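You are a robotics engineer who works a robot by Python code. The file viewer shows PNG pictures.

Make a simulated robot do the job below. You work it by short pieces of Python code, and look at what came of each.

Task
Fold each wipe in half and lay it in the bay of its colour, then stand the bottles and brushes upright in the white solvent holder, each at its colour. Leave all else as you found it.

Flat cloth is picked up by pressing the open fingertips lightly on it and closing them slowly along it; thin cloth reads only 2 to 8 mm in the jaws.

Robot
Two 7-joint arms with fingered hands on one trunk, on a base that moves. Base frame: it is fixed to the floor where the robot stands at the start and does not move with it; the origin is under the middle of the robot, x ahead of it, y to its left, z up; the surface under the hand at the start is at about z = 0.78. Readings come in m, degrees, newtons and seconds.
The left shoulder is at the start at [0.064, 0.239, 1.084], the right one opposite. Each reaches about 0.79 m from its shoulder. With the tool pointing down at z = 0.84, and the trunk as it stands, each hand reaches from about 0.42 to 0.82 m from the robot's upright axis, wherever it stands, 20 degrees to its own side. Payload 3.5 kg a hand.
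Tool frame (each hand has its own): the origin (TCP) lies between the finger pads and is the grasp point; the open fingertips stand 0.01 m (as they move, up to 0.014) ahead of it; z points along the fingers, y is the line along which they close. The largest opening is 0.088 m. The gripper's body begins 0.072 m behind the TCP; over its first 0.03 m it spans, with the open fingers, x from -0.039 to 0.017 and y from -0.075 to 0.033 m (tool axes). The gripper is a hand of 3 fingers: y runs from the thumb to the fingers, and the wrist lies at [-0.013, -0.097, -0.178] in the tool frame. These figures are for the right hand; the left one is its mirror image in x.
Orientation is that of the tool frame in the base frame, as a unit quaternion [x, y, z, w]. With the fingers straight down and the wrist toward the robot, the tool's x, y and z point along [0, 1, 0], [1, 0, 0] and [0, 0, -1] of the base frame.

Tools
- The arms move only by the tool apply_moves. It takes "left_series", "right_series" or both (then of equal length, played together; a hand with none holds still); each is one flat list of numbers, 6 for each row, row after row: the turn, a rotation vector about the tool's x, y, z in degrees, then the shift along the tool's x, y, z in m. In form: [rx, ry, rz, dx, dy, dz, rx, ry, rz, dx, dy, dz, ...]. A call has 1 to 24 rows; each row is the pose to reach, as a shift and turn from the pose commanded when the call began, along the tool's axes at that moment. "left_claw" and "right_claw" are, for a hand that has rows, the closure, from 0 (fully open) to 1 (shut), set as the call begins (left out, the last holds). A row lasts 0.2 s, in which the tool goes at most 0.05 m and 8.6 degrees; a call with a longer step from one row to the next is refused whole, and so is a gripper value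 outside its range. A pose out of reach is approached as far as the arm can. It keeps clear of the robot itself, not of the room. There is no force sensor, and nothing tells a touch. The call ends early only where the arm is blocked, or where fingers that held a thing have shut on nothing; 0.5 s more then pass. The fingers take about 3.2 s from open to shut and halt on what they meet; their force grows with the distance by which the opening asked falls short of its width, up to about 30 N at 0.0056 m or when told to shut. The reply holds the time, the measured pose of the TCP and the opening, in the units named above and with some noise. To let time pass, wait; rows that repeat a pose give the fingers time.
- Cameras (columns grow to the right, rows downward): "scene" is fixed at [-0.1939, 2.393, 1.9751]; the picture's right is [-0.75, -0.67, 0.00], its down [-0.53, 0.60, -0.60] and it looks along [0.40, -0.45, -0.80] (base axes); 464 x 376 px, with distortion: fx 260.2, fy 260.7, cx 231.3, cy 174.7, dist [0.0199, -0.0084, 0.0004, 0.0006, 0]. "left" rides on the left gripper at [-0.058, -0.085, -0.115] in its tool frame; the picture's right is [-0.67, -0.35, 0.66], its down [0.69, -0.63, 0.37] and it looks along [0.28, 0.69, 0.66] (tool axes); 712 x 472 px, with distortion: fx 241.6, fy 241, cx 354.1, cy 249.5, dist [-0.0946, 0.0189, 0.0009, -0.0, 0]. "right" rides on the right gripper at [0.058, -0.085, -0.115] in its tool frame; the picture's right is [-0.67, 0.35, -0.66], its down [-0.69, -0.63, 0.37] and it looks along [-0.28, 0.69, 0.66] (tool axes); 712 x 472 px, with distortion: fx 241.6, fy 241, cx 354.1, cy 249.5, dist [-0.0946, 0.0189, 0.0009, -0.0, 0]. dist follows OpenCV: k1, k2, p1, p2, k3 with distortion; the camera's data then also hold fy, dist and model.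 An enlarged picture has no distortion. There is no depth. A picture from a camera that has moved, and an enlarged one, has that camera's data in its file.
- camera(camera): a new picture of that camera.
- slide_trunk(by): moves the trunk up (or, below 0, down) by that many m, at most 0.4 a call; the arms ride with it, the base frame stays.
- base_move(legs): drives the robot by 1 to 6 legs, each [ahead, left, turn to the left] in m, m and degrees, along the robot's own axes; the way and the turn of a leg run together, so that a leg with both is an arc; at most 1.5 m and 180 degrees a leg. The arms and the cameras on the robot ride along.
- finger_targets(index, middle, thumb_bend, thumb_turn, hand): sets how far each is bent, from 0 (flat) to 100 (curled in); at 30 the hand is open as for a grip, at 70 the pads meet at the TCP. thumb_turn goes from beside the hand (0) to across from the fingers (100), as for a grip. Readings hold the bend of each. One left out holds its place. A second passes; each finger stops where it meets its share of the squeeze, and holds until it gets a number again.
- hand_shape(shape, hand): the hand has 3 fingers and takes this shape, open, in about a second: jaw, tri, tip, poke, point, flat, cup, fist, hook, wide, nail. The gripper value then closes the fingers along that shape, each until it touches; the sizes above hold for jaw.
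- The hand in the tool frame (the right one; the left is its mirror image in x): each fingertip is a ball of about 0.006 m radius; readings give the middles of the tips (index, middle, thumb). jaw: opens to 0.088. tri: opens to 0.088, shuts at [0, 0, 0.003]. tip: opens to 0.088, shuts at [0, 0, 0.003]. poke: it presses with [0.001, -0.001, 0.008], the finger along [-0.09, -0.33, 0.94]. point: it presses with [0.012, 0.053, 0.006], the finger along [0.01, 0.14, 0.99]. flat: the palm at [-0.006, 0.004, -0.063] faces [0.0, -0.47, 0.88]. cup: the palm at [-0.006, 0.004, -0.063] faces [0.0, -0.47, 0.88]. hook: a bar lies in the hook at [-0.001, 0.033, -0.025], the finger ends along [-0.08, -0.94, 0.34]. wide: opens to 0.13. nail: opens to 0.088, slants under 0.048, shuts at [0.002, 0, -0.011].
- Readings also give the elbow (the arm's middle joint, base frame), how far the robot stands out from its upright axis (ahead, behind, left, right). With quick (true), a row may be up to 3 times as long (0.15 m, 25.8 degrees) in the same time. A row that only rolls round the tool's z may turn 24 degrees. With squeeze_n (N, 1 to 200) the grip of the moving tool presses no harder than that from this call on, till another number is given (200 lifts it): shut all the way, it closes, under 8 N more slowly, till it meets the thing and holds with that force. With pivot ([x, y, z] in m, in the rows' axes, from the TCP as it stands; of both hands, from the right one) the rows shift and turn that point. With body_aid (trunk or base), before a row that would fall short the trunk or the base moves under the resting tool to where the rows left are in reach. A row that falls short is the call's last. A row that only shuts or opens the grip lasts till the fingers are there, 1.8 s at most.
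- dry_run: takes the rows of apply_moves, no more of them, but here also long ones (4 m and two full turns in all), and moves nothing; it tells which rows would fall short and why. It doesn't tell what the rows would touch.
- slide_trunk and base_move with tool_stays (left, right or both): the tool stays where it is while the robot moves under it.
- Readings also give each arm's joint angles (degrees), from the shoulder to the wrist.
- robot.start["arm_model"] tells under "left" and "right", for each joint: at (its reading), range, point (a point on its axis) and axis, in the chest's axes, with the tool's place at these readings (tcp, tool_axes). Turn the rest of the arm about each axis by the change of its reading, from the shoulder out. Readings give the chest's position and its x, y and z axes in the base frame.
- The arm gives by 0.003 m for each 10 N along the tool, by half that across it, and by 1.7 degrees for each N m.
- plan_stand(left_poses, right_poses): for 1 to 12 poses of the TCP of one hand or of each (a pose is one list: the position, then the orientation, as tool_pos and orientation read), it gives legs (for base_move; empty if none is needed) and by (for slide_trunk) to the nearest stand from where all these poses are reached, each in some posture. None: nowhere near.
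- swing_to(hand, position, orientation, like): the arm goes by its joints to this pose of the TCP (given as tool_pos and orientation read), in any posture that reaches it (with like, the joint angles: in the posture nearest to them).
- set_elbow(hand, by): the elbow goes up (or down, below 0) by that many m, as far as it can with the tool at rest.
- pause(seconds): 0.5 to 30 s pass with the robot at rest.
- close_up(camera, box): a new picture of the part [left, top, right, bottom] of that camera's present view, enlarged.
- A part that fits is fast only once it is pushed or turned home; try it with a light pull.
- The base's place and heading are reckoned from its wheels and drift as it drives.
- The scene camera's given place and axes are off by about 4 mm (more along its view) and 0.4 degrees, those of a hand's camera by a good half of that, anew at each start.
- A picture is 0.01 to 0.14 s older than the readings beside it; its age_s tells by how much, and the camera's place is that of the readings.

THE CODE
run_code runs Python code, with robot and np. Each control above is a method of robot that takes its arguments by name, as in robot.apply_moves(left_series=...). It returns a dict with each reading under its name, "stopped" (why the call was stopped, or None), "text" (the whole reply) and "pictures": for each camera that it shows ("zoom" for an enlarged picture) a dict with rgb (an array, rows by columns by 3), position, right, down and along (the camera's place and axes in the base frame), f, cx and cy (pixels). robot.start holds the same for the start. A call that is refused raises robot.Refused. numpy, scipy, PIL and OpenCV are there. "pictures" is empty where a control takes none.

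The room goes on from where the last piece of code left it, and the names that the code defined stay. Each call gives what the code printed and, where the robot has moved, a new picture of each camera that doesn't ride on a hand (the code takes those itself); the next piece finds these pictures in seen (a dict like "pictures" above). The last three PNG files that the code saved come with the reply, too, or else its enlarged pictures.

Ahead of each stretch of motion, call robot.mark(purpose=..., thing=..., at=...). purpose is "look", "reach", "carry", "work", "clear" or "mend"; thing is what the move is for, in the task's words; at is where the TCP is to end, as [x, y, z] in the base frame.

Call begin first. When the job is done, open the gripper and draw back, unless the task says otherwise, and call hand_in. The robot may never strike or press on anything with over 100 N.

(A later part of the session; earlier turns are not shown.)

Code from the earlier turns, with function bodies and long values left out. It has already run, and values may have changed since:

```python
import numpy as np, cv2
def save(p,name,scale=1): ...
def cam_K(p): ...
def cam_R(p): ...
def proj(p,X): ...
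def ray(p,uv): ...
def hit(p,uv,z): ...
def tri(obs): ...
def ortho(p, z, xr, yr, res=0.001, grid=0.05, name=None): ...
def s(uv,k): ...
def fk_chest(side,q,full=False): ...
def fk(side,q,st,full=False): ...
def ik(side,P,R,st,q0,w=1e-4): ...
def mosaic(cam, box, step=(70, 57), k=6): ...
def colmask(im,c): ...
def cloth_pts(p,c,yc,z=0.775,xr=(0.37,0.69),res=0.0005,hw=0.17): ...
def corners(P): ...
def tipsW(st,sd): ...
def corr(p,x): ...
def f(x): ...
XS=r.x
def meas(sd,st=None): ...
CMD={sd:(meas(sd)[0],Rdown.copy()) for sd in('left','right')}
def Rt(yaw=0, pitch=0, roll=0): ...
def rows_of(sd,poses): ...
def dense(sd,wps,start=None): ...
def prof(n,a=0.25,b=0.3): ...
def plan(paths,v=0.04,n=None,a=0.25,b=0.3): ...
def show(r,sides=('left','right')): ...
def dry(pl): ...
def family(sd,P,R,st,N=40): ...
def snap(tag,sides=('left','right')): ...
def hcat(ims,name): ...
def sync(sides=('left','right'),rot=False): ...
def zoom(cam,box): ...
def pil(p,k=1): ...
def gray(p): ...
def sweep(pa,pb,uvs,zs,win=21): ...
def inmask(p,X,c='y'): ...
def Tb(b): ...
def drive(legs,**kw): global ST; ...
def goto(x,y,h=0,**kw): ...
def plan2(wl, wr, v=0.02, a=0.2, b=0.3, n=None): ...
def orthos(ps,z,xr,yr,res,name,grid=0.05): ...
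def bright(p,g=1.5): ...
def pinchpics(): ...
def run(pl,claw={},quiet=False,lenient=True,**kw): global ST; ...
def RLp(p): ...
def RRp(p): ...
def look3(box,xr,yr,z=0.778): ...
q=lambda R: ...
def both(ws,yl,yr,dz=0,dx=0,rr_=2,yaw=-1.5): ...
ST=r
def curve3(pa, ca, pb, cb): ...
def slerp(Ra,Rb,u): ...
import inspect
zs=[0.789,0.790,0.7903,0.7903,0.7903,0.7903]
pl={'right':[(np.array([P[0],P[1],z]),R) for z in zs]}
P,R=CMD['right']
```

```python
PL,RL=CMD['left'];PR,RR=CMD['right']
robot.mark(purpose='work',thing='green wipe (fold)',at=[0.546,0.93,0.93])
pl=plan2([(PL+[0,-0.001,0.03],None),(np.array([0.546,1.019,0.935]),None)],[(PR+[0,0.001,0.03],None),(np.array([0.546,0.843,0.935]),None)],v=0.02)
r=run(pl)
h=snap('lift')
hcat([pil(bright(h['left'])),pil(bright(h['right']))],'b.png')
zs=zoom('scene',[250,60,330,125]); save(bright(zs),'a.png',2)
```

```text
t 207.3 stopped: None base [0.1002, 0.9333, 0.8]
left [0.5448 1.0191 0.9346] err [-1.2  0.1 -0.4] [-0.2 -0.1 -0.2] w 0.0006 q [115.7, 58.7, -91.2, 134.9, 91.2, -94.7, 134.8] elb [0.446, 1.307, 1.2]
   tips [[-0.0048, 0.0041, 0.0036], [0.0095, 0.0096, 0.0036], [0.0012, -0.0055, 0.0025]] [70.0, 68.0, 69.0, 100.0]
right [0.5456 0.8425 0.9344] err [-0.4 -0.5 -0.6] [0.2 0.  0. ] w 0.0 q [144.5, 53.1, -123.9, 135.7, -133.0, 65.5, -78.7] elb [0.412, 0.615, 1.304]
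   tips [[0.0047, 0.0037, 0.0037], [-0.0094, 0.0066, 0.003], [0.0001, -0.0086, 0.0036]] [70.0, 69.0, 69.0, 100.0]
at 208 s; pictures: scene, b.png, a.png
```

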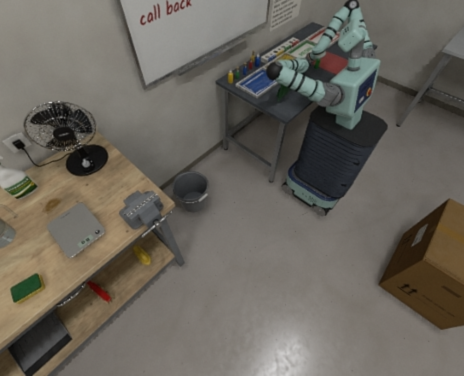

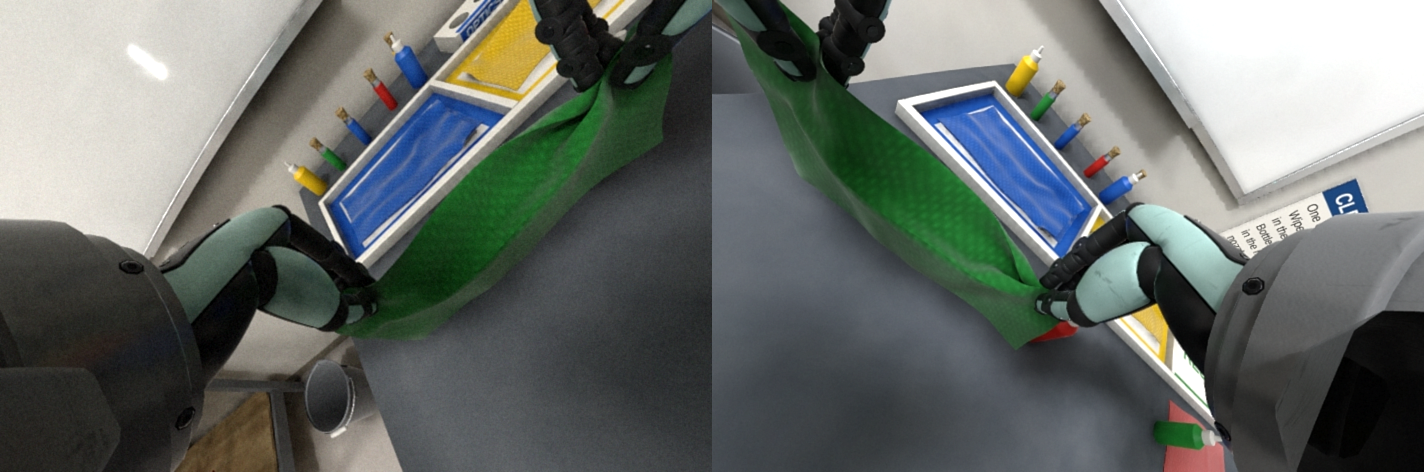

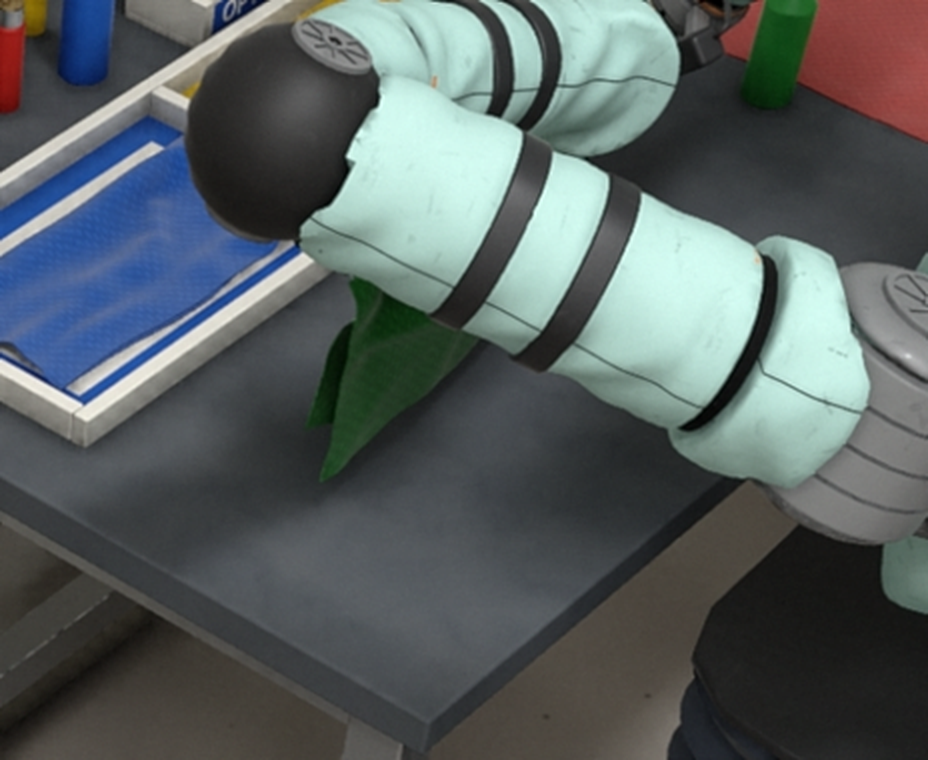

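```python
zs=corr(zoom('scene',[265,78,300,108]),XS); save(bright(zs),'a.png',2)
zl=zoom('left',[520,40,700,200]); zr=zoom('right',[10,60,190,220])
hcat([pil(bright(zl,1.8)),pil(bright(zr,1.8))],'b.png')
zl2=zoom('left',[310,270,450,370]); zr2=zoom('right',[260,270,400,370])
hcat([pil(bright(zl2,1.8)),pil(bright(zr2,1.8))],'c.png')
print(zs['rgb'].shape,zl['rgb'].shape,zl2['rgb'].shape)
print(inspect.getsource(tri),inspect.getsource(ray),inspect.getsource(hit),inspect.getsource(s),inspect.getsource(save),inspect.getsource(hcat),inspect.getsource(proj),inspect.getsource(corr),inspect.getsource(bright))
```

```text
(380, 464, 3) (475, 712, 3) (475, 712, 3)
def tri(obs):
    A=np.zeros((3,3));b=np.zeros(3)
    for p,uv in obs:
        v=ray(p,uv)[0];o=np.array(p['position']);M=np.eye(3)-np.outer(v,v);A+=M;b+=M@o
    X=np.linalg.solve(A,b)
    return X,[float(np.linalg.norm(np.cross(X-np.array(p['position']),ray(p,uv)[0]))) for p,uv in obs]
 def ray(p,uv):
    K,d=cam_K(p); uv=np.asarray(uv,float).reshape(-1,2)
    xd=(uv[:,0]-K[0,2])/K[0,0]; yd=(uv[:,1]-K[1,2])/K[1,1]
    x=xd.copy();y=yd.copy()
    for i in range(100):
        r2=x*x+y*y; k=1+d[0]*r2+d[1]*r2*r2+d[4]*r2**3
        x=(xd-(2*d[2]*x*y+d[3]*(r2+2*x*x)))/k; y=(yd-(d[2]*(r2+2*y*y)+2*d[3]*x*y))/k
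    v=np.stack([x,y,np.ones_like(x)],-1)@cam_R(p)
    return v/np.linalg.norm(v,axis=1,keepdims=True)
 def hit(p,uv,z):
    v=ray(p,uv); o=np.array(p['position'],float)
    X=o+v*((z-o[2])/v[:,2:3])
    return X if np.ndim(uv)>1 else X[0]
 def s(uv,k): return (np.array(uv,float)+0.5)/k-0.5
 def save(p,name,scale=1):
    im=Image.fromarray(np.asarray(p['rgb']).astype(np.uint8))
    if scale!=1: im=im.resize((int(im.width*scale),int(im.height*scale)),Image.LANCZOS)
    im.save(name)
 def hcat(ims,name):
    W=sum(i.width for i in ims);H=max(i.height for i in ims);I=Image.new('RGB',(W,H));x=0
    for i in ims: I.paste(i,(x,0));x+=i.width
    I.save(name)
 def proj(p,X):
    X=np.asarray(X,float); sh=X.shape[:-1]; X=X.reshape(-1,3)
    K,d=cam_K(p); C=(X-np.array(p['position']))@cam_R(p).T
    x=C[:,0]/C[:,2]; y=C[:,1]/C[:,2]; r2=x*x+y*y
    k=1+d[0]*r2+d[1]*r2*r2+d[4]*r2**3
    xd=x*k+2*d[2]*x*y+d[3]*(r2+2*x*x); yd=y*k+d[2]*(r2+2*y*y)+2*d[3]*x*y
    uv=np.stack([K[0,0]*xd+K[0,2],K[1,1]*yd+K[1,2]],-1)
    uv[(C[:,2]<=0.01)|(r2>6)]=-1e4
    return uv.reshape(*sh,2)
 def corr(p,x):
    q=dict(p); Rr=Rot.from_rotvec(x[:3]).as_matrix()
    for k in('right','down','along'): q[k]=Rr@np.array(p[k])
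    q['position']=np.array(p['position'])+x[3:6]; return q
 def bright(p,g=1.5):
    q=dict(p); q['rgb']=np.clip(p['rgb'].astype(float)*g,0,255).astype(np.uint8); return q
at 208 s; pictures: a.png, b.png, c.png
```

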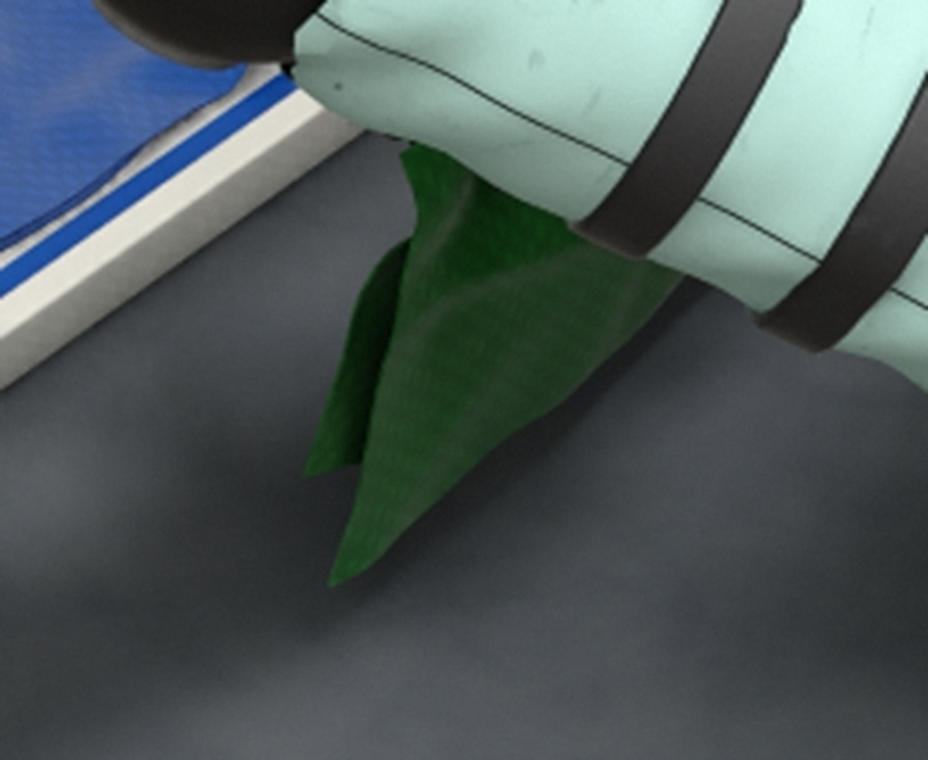

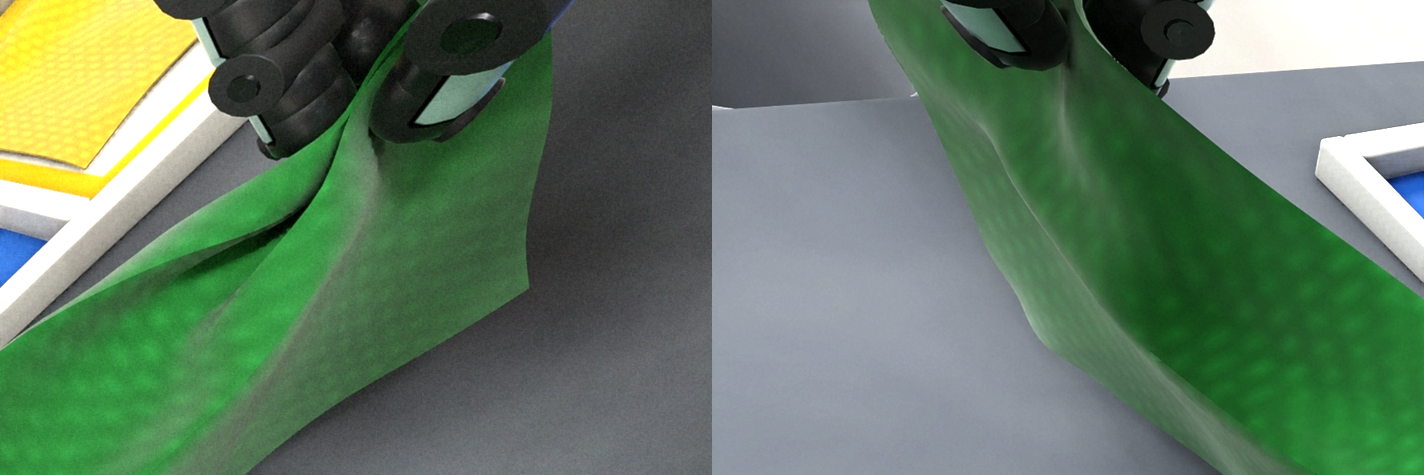

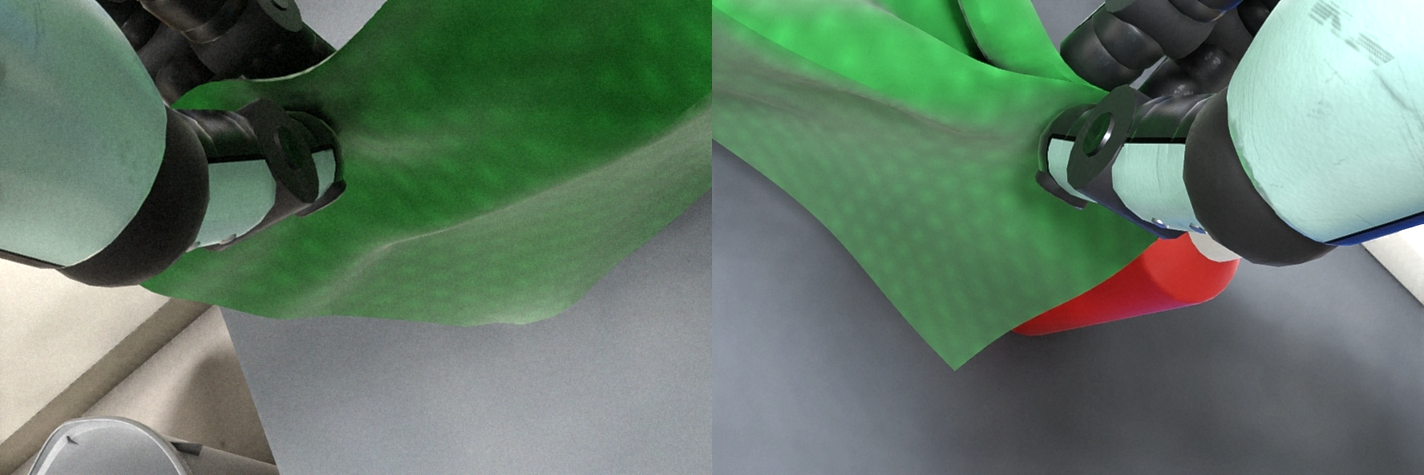

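```python
print('near right',tri([(zl,(529,288)),(zr2,(955-712,370))]))
print('near left',tri([(zs,s((331,586),2)),(zr,(1045-712,343))]), tri([(zs,s((331,586),2)),(zl2,(530,322))]))
for nm,uv in (('near',(331,586)),('far',(304,476)),('top',(402,152))):
    v=ray(zs,s(uv,2))[0];o=np.array(zs['position'])
    print(nm,[ (o+v*(y-o[1])/v[1]).round(3).tolist() for y in (1.035,1.045,1.055,1.065)])
```

```text
near right (array([0.5381, 0.8036, 0.8359]), [0.0021964283685567817, 0.002196428368556968])
near left (array([0.5586, 1.0478, 0.7953]), [0.0038563429055331467, 0.003856342905533165]) (array([0.5547, 1.0542, 0.8009]), [0.0041651245325515125, 0.004165124532551271])
near [[0.57, 1.035, 0.785], [0.564, 1.045, 0.794], [0.558, 1.055, 0.803], [0.553, 1.065, 0.811]]
far [[0.584, 1.035, 0.815], [0.578, 1.045, 0.824], [0.573, 1.055, 0.832], [0.567, 1.065, 0.841]]
top [[0.571, 1.035, 0.924], [0.565, 1.045, 0.932], [0.56, 1.055, 0.94], [0.554, 1.065, 0.947]]
at 208 s; pictures: none, as the robot has not moved
```

```python
robot.mark(purpose='carry',thing='green wipe',at=[0.58,0.40,1.055])
pl=plan2([(np.array([0.55,1.02,1.0]),None),(np.array([0.575,1.022,1.055]),None)],[(np.array([0.55,0.843,1.0]),None),(np.array([0.575,0.842,1.055]),None)],v=0.03)
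rr=dry(pl)
if 'every row' in rr['text']:
    r=run(pl)
    if not r['stopped']:
        goto(0.105,0.311)
        sync(rot=True)
h=snap('carry')
hcat([pil(bright(h['left'])),pil(bright(h['right']))],'b.png')
zs=corr(zoom('scene',[280,25,360,90]),XS); save(bright(zs),'a.png',2)
```

```text
every row is in reach
left fingertips at the last pose, as now bent (base frame): [[0.578, 1.017, 1.05], [0.583, 1.031, 1.051], [0.568, 1.024, 1.052]]
right fingertips at the last pose, as now bent (base frame): [[0.579, 0.846, 1.051], [0.582, 0.832, 1.052], [0.566, 0.841, 1.052]]
t 210.0 stopped: None base [0.1002, 0.9333, 0.8]
left [0.5741 1.0219 1.0542] err [-0.9 -0.1 -0.8] [-0.2  0.  -0.2] w 0.0006 q [127.1, 63.8, -83.9, 123.0, 111.7, -96.5, 117.5] elb [0.413, 1.316, 1.252]
   tips [[-0.0048, 0.0041, 0.0036], [0.0095, 0.0096, 0.0036], [0.0012, -0.0055, 0.0025]] [70.0, 68.0, 69.0, 100.0]
right [0.5749 0.8415 1.0546] err [-0.1 -0.5 -0.4] [0.1 0.1 0. ] w 0.0 q [152.4, 62.7, -114.8, 123.8, -109.8, 72.2, -110.3] elb [0.368, 0.577, 1.326]
   tips [[0.0047, 0.0037, 0.0037], [-0.0094, 0.0066, 0.003], [0.0001, -0.0086, 0.0036]] [70.0, 69.0, 69.0, 100.0]
t 213.7 stopped: None base [0.1021, 0.3149, 0.8]
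left [0.5744 0.4057 1.0539] err [-2.5  2.1 -1.1] [-0.2 -0.1 -0.2] w 0.0006 q [127.1, 63.8, -83.9, 123.1, 111.6, -96.5, 117.6] elb [0.414, 0.699, 1.252]
   tips [[-0.0048, 0.0041, 0.0036], [0.0095, 0.0096, 0.0036], [0.0012, -0.0055, 0.0025]] [70.0, 68.0, 69.0, 100.0]
right [0.5747 0.2254 1.0551] err [-2.2  1.8  0.1] [ 0.2 -0.  -0.2] w 0.0 q [152.5, 62.7, -114.8, 123.9, -109.8, 72.3, -110.2] elb [0.367, -0.04, 1.326]
   tips [[0.0047, 0.0037, 0.0037], [-0.0094, 0.0066, 0.003], [0.0001, -0.0086, 0.0036]] [70.0, 69.0, 69.0, 100.0]
at 214 s; pictures: scene, b.png, a.png
```

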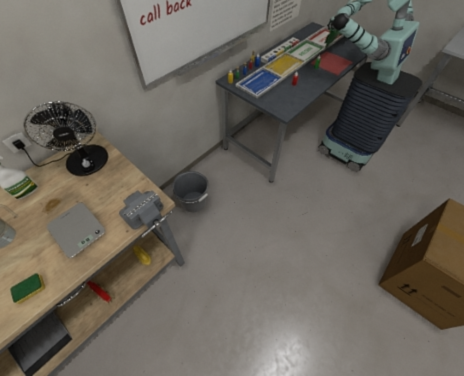

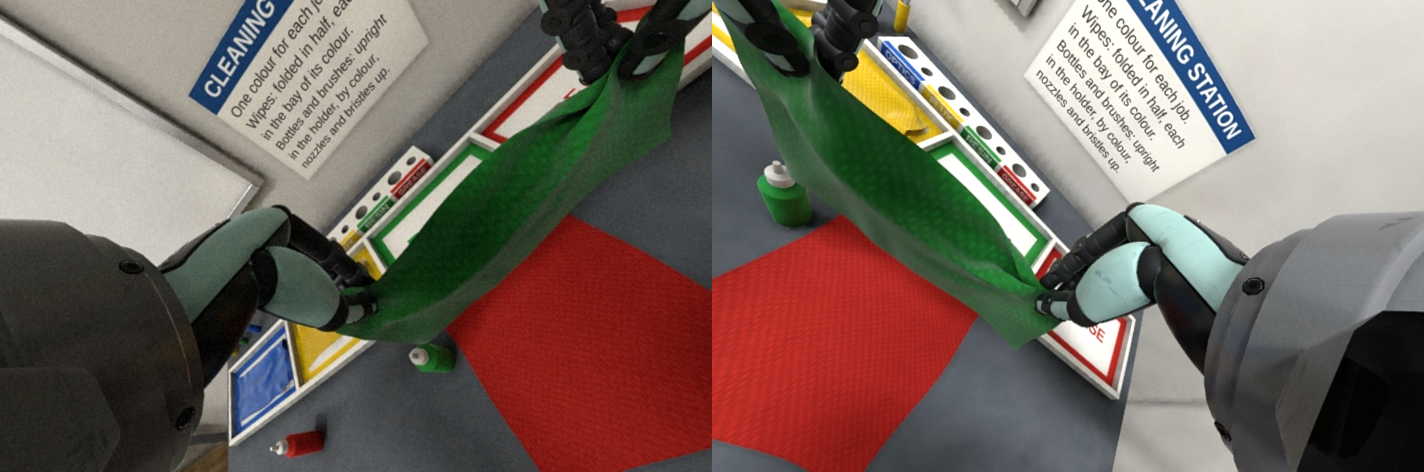

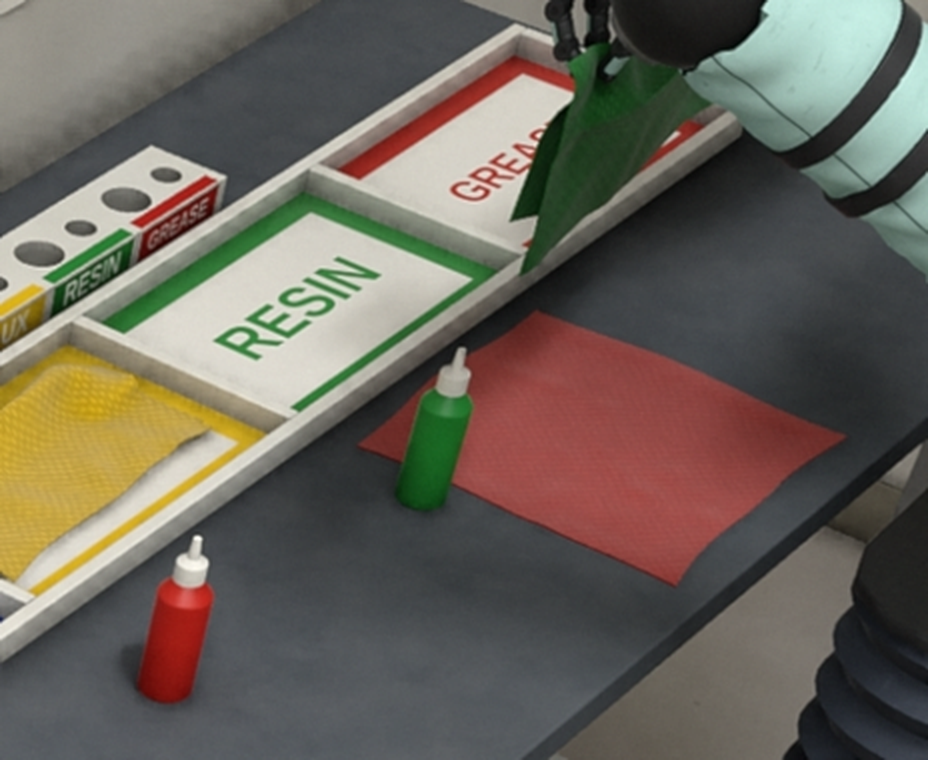

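```python
def zoomk(sd,box,tag):
    p=zoom(sd,box); p['tag']=tag;p['side']=sd;p['tool']=meas(sd);p['base']=list(ST['robot x, y, heading']);ZP.append(p);return p
ZP=[]
hl1=zoomk('left',[320,135,450,260],'holder1'); hr1=zoomk('right',[150,20,260,130],'holder1a'); hr2=zoomk('right',[230,100,350,215],'holder1b')
hcat([pil(hl1),pil(hr1),pil(hr2)],'b.png')
orthos([bright(h['left']),bright(h['right']),bright(zs)],0.795,(0.55,1.05),(0.1,0.7),0.001,'c.png')
```

```text
at 214 s; pictures: c.png
```

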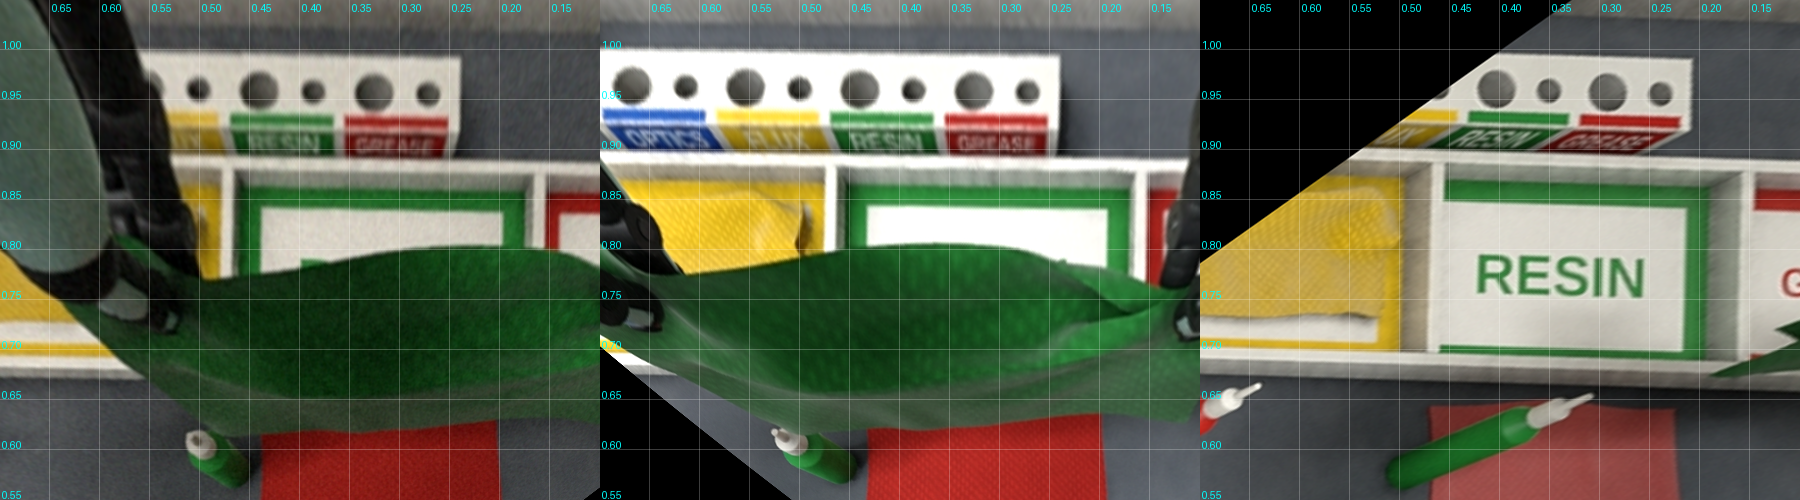

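```python
R0_=Rt()
wp=[(0.622,0.985),(0.640,0.925),(0.654,0.895),(0.672,0.877),(0.72,0.853),(0.775,0.828),(0.812,0.811),(0.835,0.804)]
wl=[(np.array([x,0.404,z]),R0_) for x,z in wp]; wr=[(np.array([x-0.005,0.225,z]),R0_) for x,z in wp]
pl=plan2(wl,wr,v=0.02)
rr=dry(pl)
if 'every row' in rr['text']:
    robot.mark(purpose='carry',thing='green wipe',at=[0.835,0.404,0.804])
    r=run(pl)
    h=look3([290,25,350,75],(0.6,0.95),(0.12,0.52),z=0.782)
```

```text
Traceback (most recent call last):
  File "code98", line 5, in <module>
    rr=dry(pl)
  File "code9", line 63, in dry
    r=robot.dry_run(**{sd+'_series':rows_of(sd,ps) for sd,ps in pl.items()}); print(r['text']); return r
Refused: series must be a list of 6 to 144 entries
at 214 s; pictures: none, as the robot has not moved
```

```python
pl=plan2(wl,wr,n=24)
print(max(np.linalg.norm(pl['left'][i+1][0]-pl['left'][i][0]) for i in range(23)))
rr=dry(pl)
if 'every row' in rr['text']:
    robot.mark(purpose='carry',thing='green wipe',at=[0.835,0.404,0.804])
    r=run(pl)
    h=look3([290,25,350,75],(0.6,0.95),(0.12,0.52),z=0.782)
```

```text
0.020093160956158908
every row is in reach
left fingertips at the last pose, as now bent (base frame): [[0.84, 0.397, 0.8], [0.845, 0.411, 0.801], [0.83, 0.404, 0.802]]
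right fingertips at the last pose, as now bent (base frame): [[0.834, 0.228, 0.8], [0.837, 0.214, 0.801], [0.821, 0.223, 0.801]]
t 220.2 stopped: None base [0.1021, 0.3151, 0.8]
left [0.8357 0.4025 0.8037] err [ 0.7 -1.5 -0.3] [-0.2 -0.1 -0.3] w 0.0006 q [93.0, 26.8, -83.6, 47.6, 78.8, -58.0, 68.3] elb [0.499, 0.569, 1.05]
   tips [[-0.0048, 0.0041, 0.0036], [0.0095, 0.0096, 0.0036], [0.0012, -0.0055, 0.0025]] [70.0, 68.0, 69.0, 100.0]
right [0.83   0.2232 0.804 ] err [ 0.  -1.8  0. ] [ 0.2 -0.  -0.2] w 0.0 q [104.9, 29.4, -113.4, 53.9, -108.6, 43.8, -128.5] elb [0.507, 0.07, 1.105]
   tips [[0.0047, 0.0037, 0.0037], [-0.0094, 0.0066, 0.003], [0.0001, -0.0086, 0.0036]] [70.0, 69.0, 69.0, 100.0]
at 220 s; pictures: scene, b.png, a.png, c.png
```

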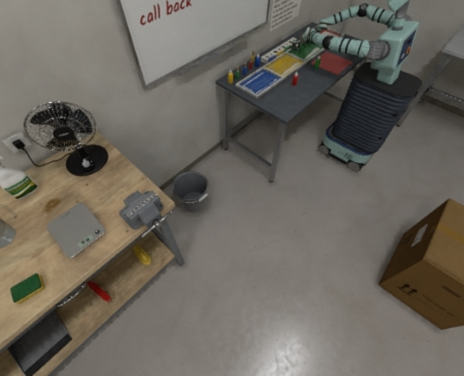

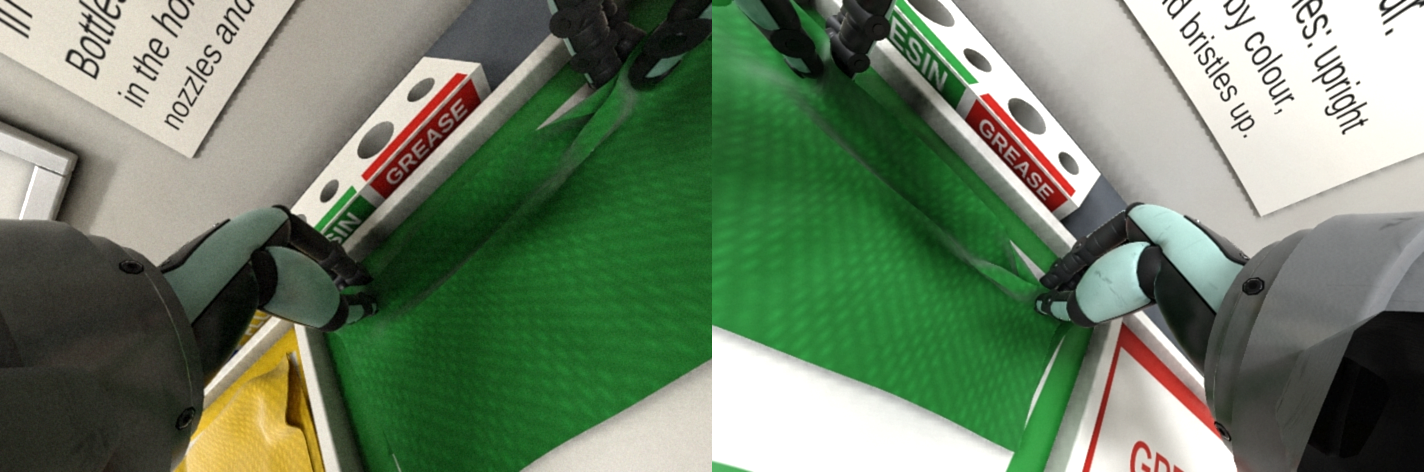

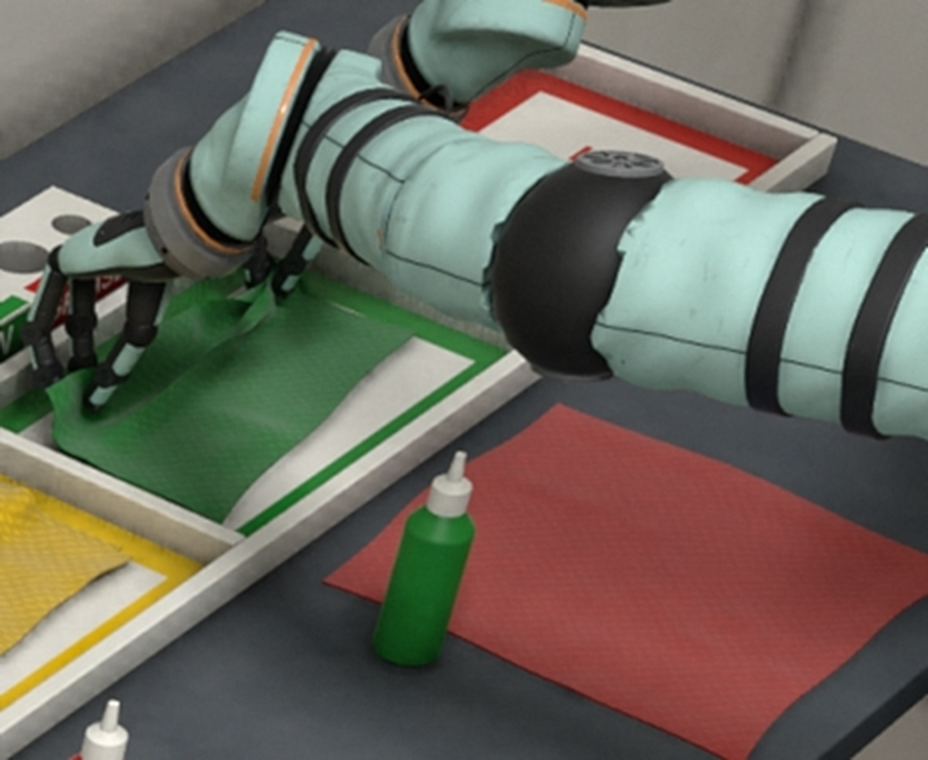

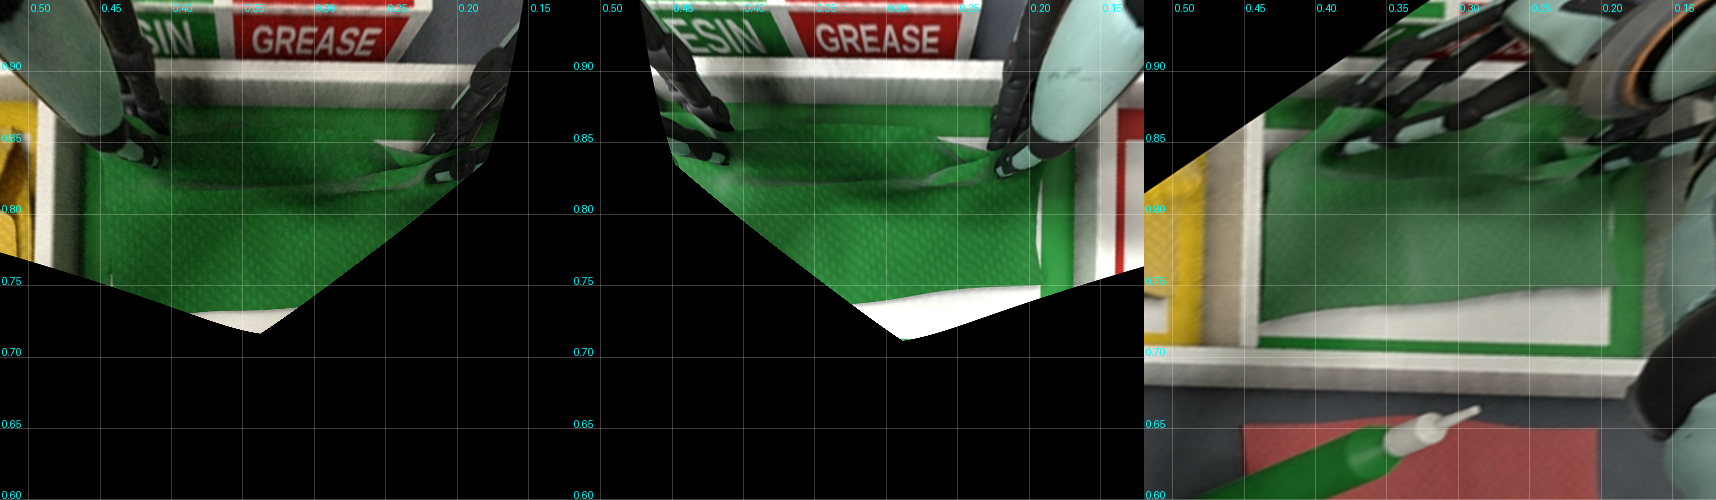

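```python
hl2=zoomk('left',[280,45,500,240],'holder2'); hr3=zoomk('right',[160,0,400,220],'holder2')
robot.mark(purpose='clear',thing='green wipe',at=[0.70,0.403,0.94])
PL=CMD['left'][0];PR=CMD['right'][0]
pl={'left':[(PL+d,R0_) for d in ([0,0,0],[0.001,0,0],[0.003,0,0],[0.006,0,0.001],[0.009,0,0.003],[0.012,0,0.007])],
    'right':[(PR+d,R0_) for d in ([0,0,0],[0.001,0,0],[0.003,0,0],[0.007,0,0.001],[0.011,0,0.003],[0.015,0,0.007])]}
r=run(pl,claw={'left':0.55,'right':0.55},quiet=True)
wl=[(PL+[0.016,0,0.03],None),(np.array([0.825,0.403,0.89]),None),(np.array([0.70,0.402,0.94]),None)]
wr=[(PR+[0.02,0,0.03],None),(np.array([0.82,0.225,0.89]),None),(np.array([0.695,0.225,0.94]),None)]
pl=plan2(wl,wr,v=0.03)
r=run(pl,claw={'left':0.45,'right':0.45})
h=look3([290,25,350,75],(0.6,0.95),(0.12,0.52),z=0.782)
```

```text
t 226.2 stopped: None base [0.102, 0.3151, 0.8]
left [0.7    0.4001 0.9404] err [ 0.  -1.9  0.4] [ 0.2  0.1 -0.2] w 0.0484 q [108.3, 51.5, -86.4, 99.8, 89.0, -82.6, 102.3] elb [0.471, 0.666, 1.164]
   tips [[-0.0047, 0.0299, 0.0024], [0.0098, 0.0305, 0.0028], [-0.0003, -0.0309, 0.0029]] [48.0, 48.0, 48.0, 100.0]
right [0.6947 0.2234 0.9404] err [-0.3 -1.6  0.4] [ 0.2  0.  -0.2] w 0.0484 q [131.4, 50.5, -118.7, 103.1, -119.8, 57.4, -106.5] elb [0.45, -0.001, 1.255]
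   tips [[0.0056, 0.0299, 0.0025], [-0.0097, 0.03, 0.0045], [0.0003, -0.0313, 0.0029]] [48.0, 48.0, 48.0, 100.0]
at 226 s; pictures: scene, b.png, a.png, c.png
```

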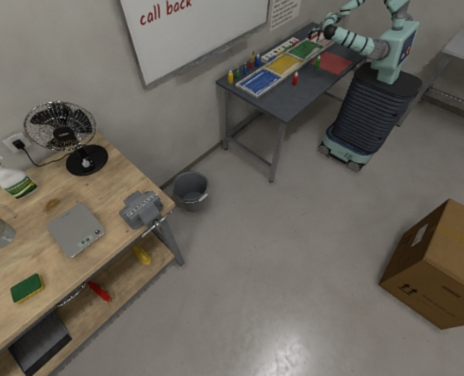

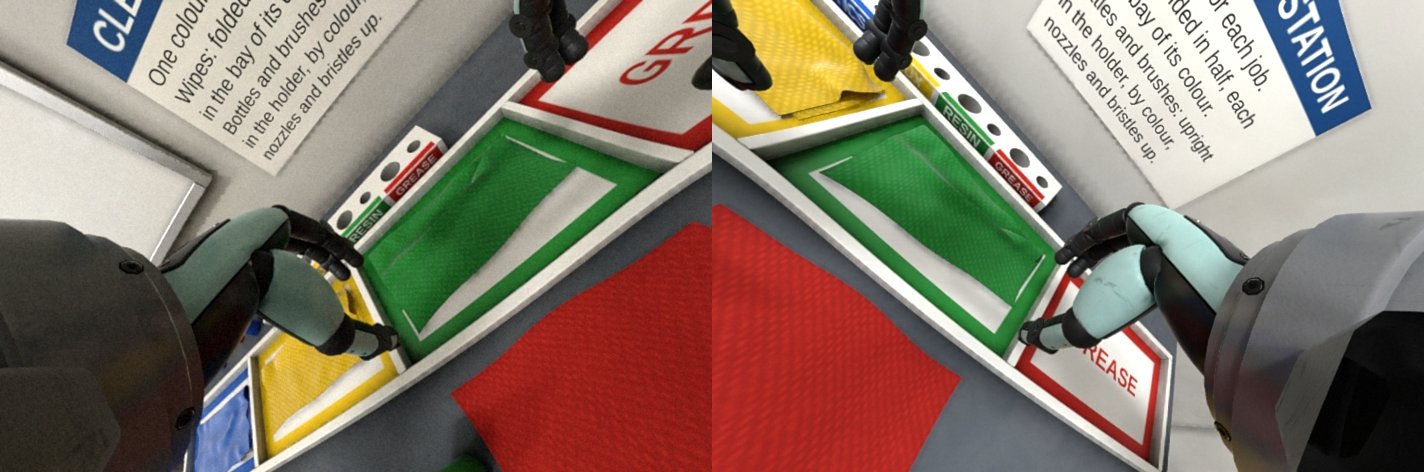

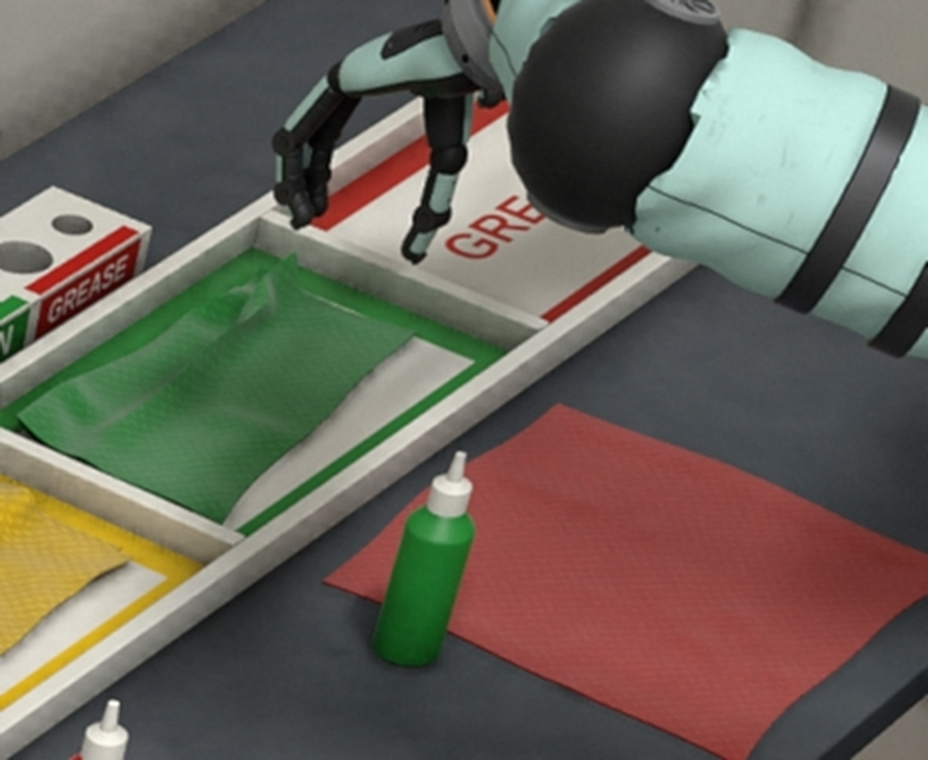

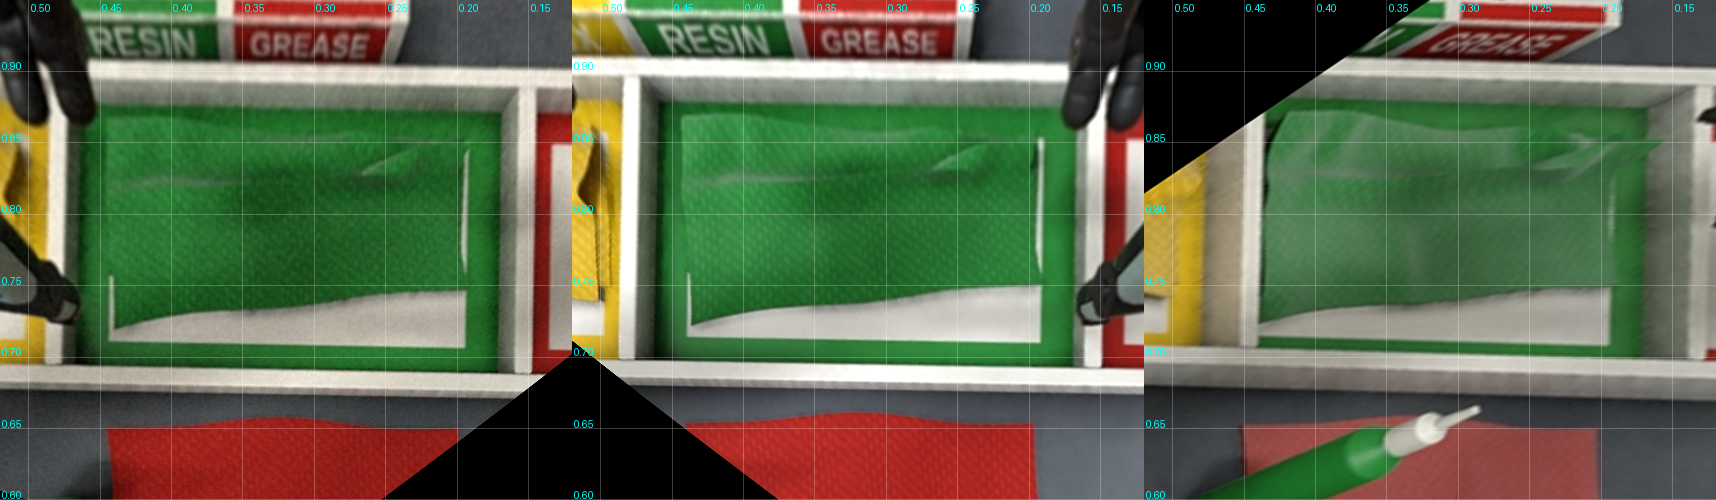

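```python
hl3=zoomk('left',[320,115,460,245],'holder3'); hr4=zoomk('right',[190,30,360,215],'holder3')
a1=zoom('left',[355,240,470,350]); a2=zoom('left',[460,110,600,220])
b1=zoom('right',[90,110,240,210]); b2=zoom('right',[250,200,350,320])
hcat([pil(bright(a1,1.8)),pil(bright(a2,1.8))],'a.png'); hcat([pil(bright(b1,1.8)),pil(bright(b2,1.8))],'b.png')
zs=corr(zoom('scene',[288,36,322,62]),XS); save(bright(zs,1.8),'c.png',2)
```

```text
at 226 s; pictures: a.png, b.png, c.png
```

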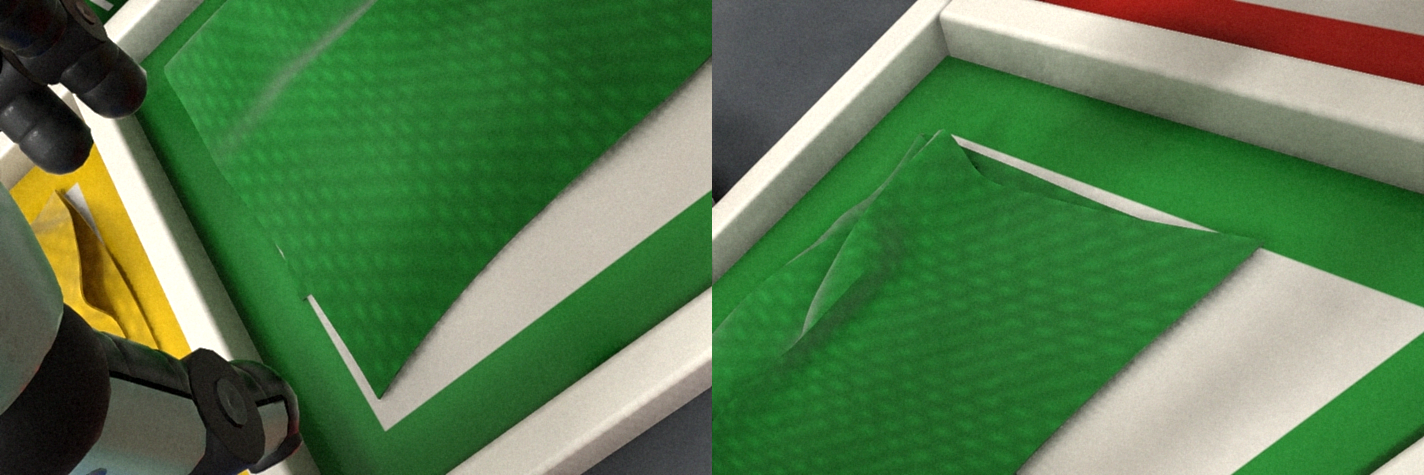

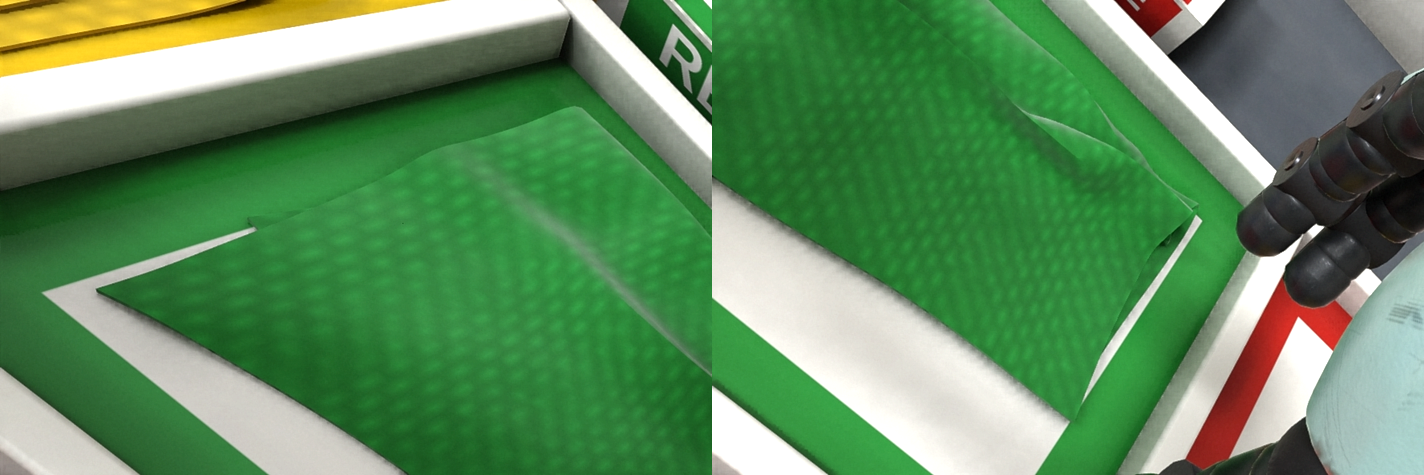

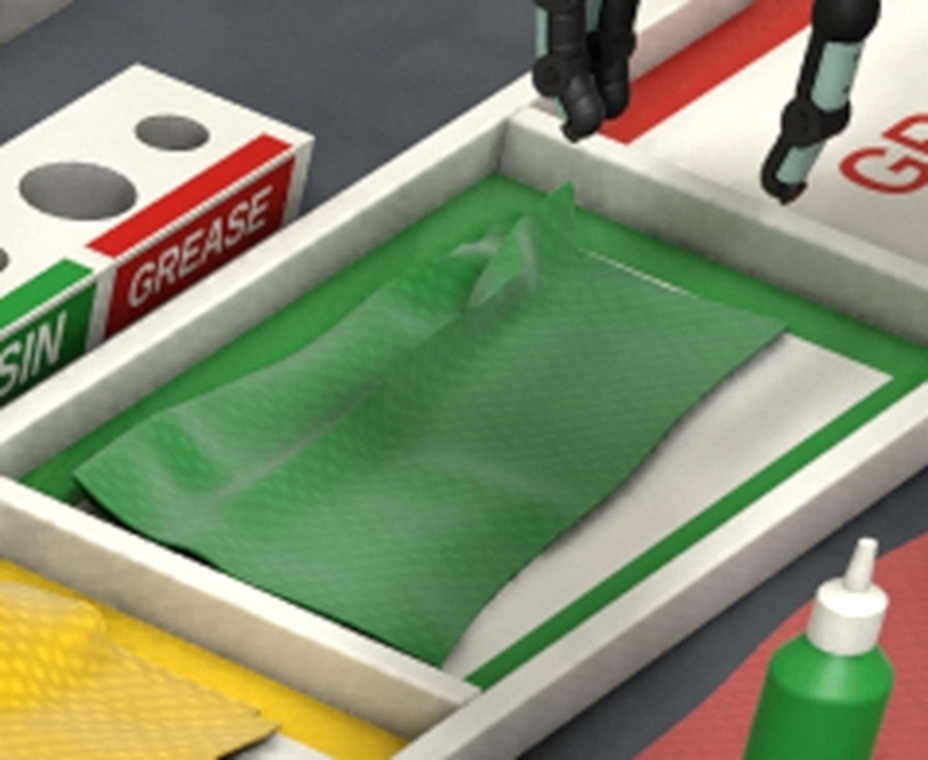

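```python
for nm,u,v in (('top corner',(381,398),(97,291)),('bottom corner',(305,297),(249,219)),('ridge',(212,158),(438,148)),('fold',(165,68),(582,108))):
    X,e=tri([(a1,u),(b1,v)]); print(nm,X.round(4),np.round(e,4))
for nm,u,v in (('R top corner',(1259-712,240),(1075-712,420)),('R peak',(945-712,130),(1197-712,210))):
    X,e=tri([(a2,u),(b2,v)]); print(nm,X.round(4),np.round(e,4))
print(tri([(a2,(945-712,130)),(b2,(1197-712,210)),(zs,s((570,183),2))]))
print(tri([(a1,(165,68)),(b1,(582,108)),(zs,s((75,472),2))]))
```

```text
top corner [0.7278 0.4464 0.7635] [0.002 0.002]
bottom corner [0.7663 0.4491 0.7671] [0.0019 0.0019]
ridge [0.8267 0.4505 0.7702] [0.0008 0.0008]
fold [0.8791 0.4487 0.7691] [0.0017 0.0017]
R top corner [0.7543 0.1874 0.7733] [0.0018 0.0018]
R peak [0.8381 0.1994 0.7972] [0.0027 0.0027]
(array([0.8296, 0.2034, 0.8066]), [0.0028321179277605467, 0.003003110626127524, 0.0004452029365826691])
(array([0.8591, 0.4381, 0.792 ]), [0.0034762845760688147, 0.0023326576313966027, 0.0020722987458365464])
at 226 s; pictures: none, as the robot has not moved
```

```python
Rp=Rt(0,6,0)
th=np.array([-0.0003,-0.0309,0.0029])
def tcp_for(tip,R,loc): return np.array(tip,float)-R@loc
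P1=tcp_for((0.7325,0.422,0.812),Rp,th); P2=tcp_for((0.7325,0.422,0.7885),Rp,th)
print(P1,P2)
pl=plan({'left':[(P1,Rp),(P2,Rp)]},v=0.025,b=0.45)
rr=dry(pl)
if 'every row' in rr['text']:
    robot.mark(purpose='mend',thing='green wipe (even the corners)',at=P2.tolist())
    r=run(pl)
    h=snap('th',('left',))
    hcat([pil(bright(h['left'])),pil(bright(zoom('left',[340,280,480,400]),1.8))],'b.png')
    zs=corr(zoom('scene',[288,36,328,66]),XS); save(bright(zs,1.8),'c.png',2)
```

```text
[0.7629 0.4223 0.8181] [0.7629 0.4223 0.7946]
every row is in reach
left fingertips at the last pose, as now bent (base frame): [[0.794, 0.416, 0.795], [0.794, 0.43, 0.795], [0.733, 0.421, 0.788]]
t 228.7 stopped: None base [0.1021, 0.3151, 0.8]
left [0.7628 0.4201 0.7964] err [-0.1 -2.2  1.8] [ 0.1  0.2 -0.2] w 0.0479 q [91.3, 42.5, -89.5, 83.2, 60.8, -64.3, 99.1] elb [0.484, 0.65, 1.065]
   tips [[-0.0047, 0.0299, 0.0024], [0.0098, 0.0305, 0.0028], [-0.0003, -0.0309, 0.0029]] [48.0, 48.0, 48.0, 100.0]
at 229 s; pictures: scene, b.png, c.png
```

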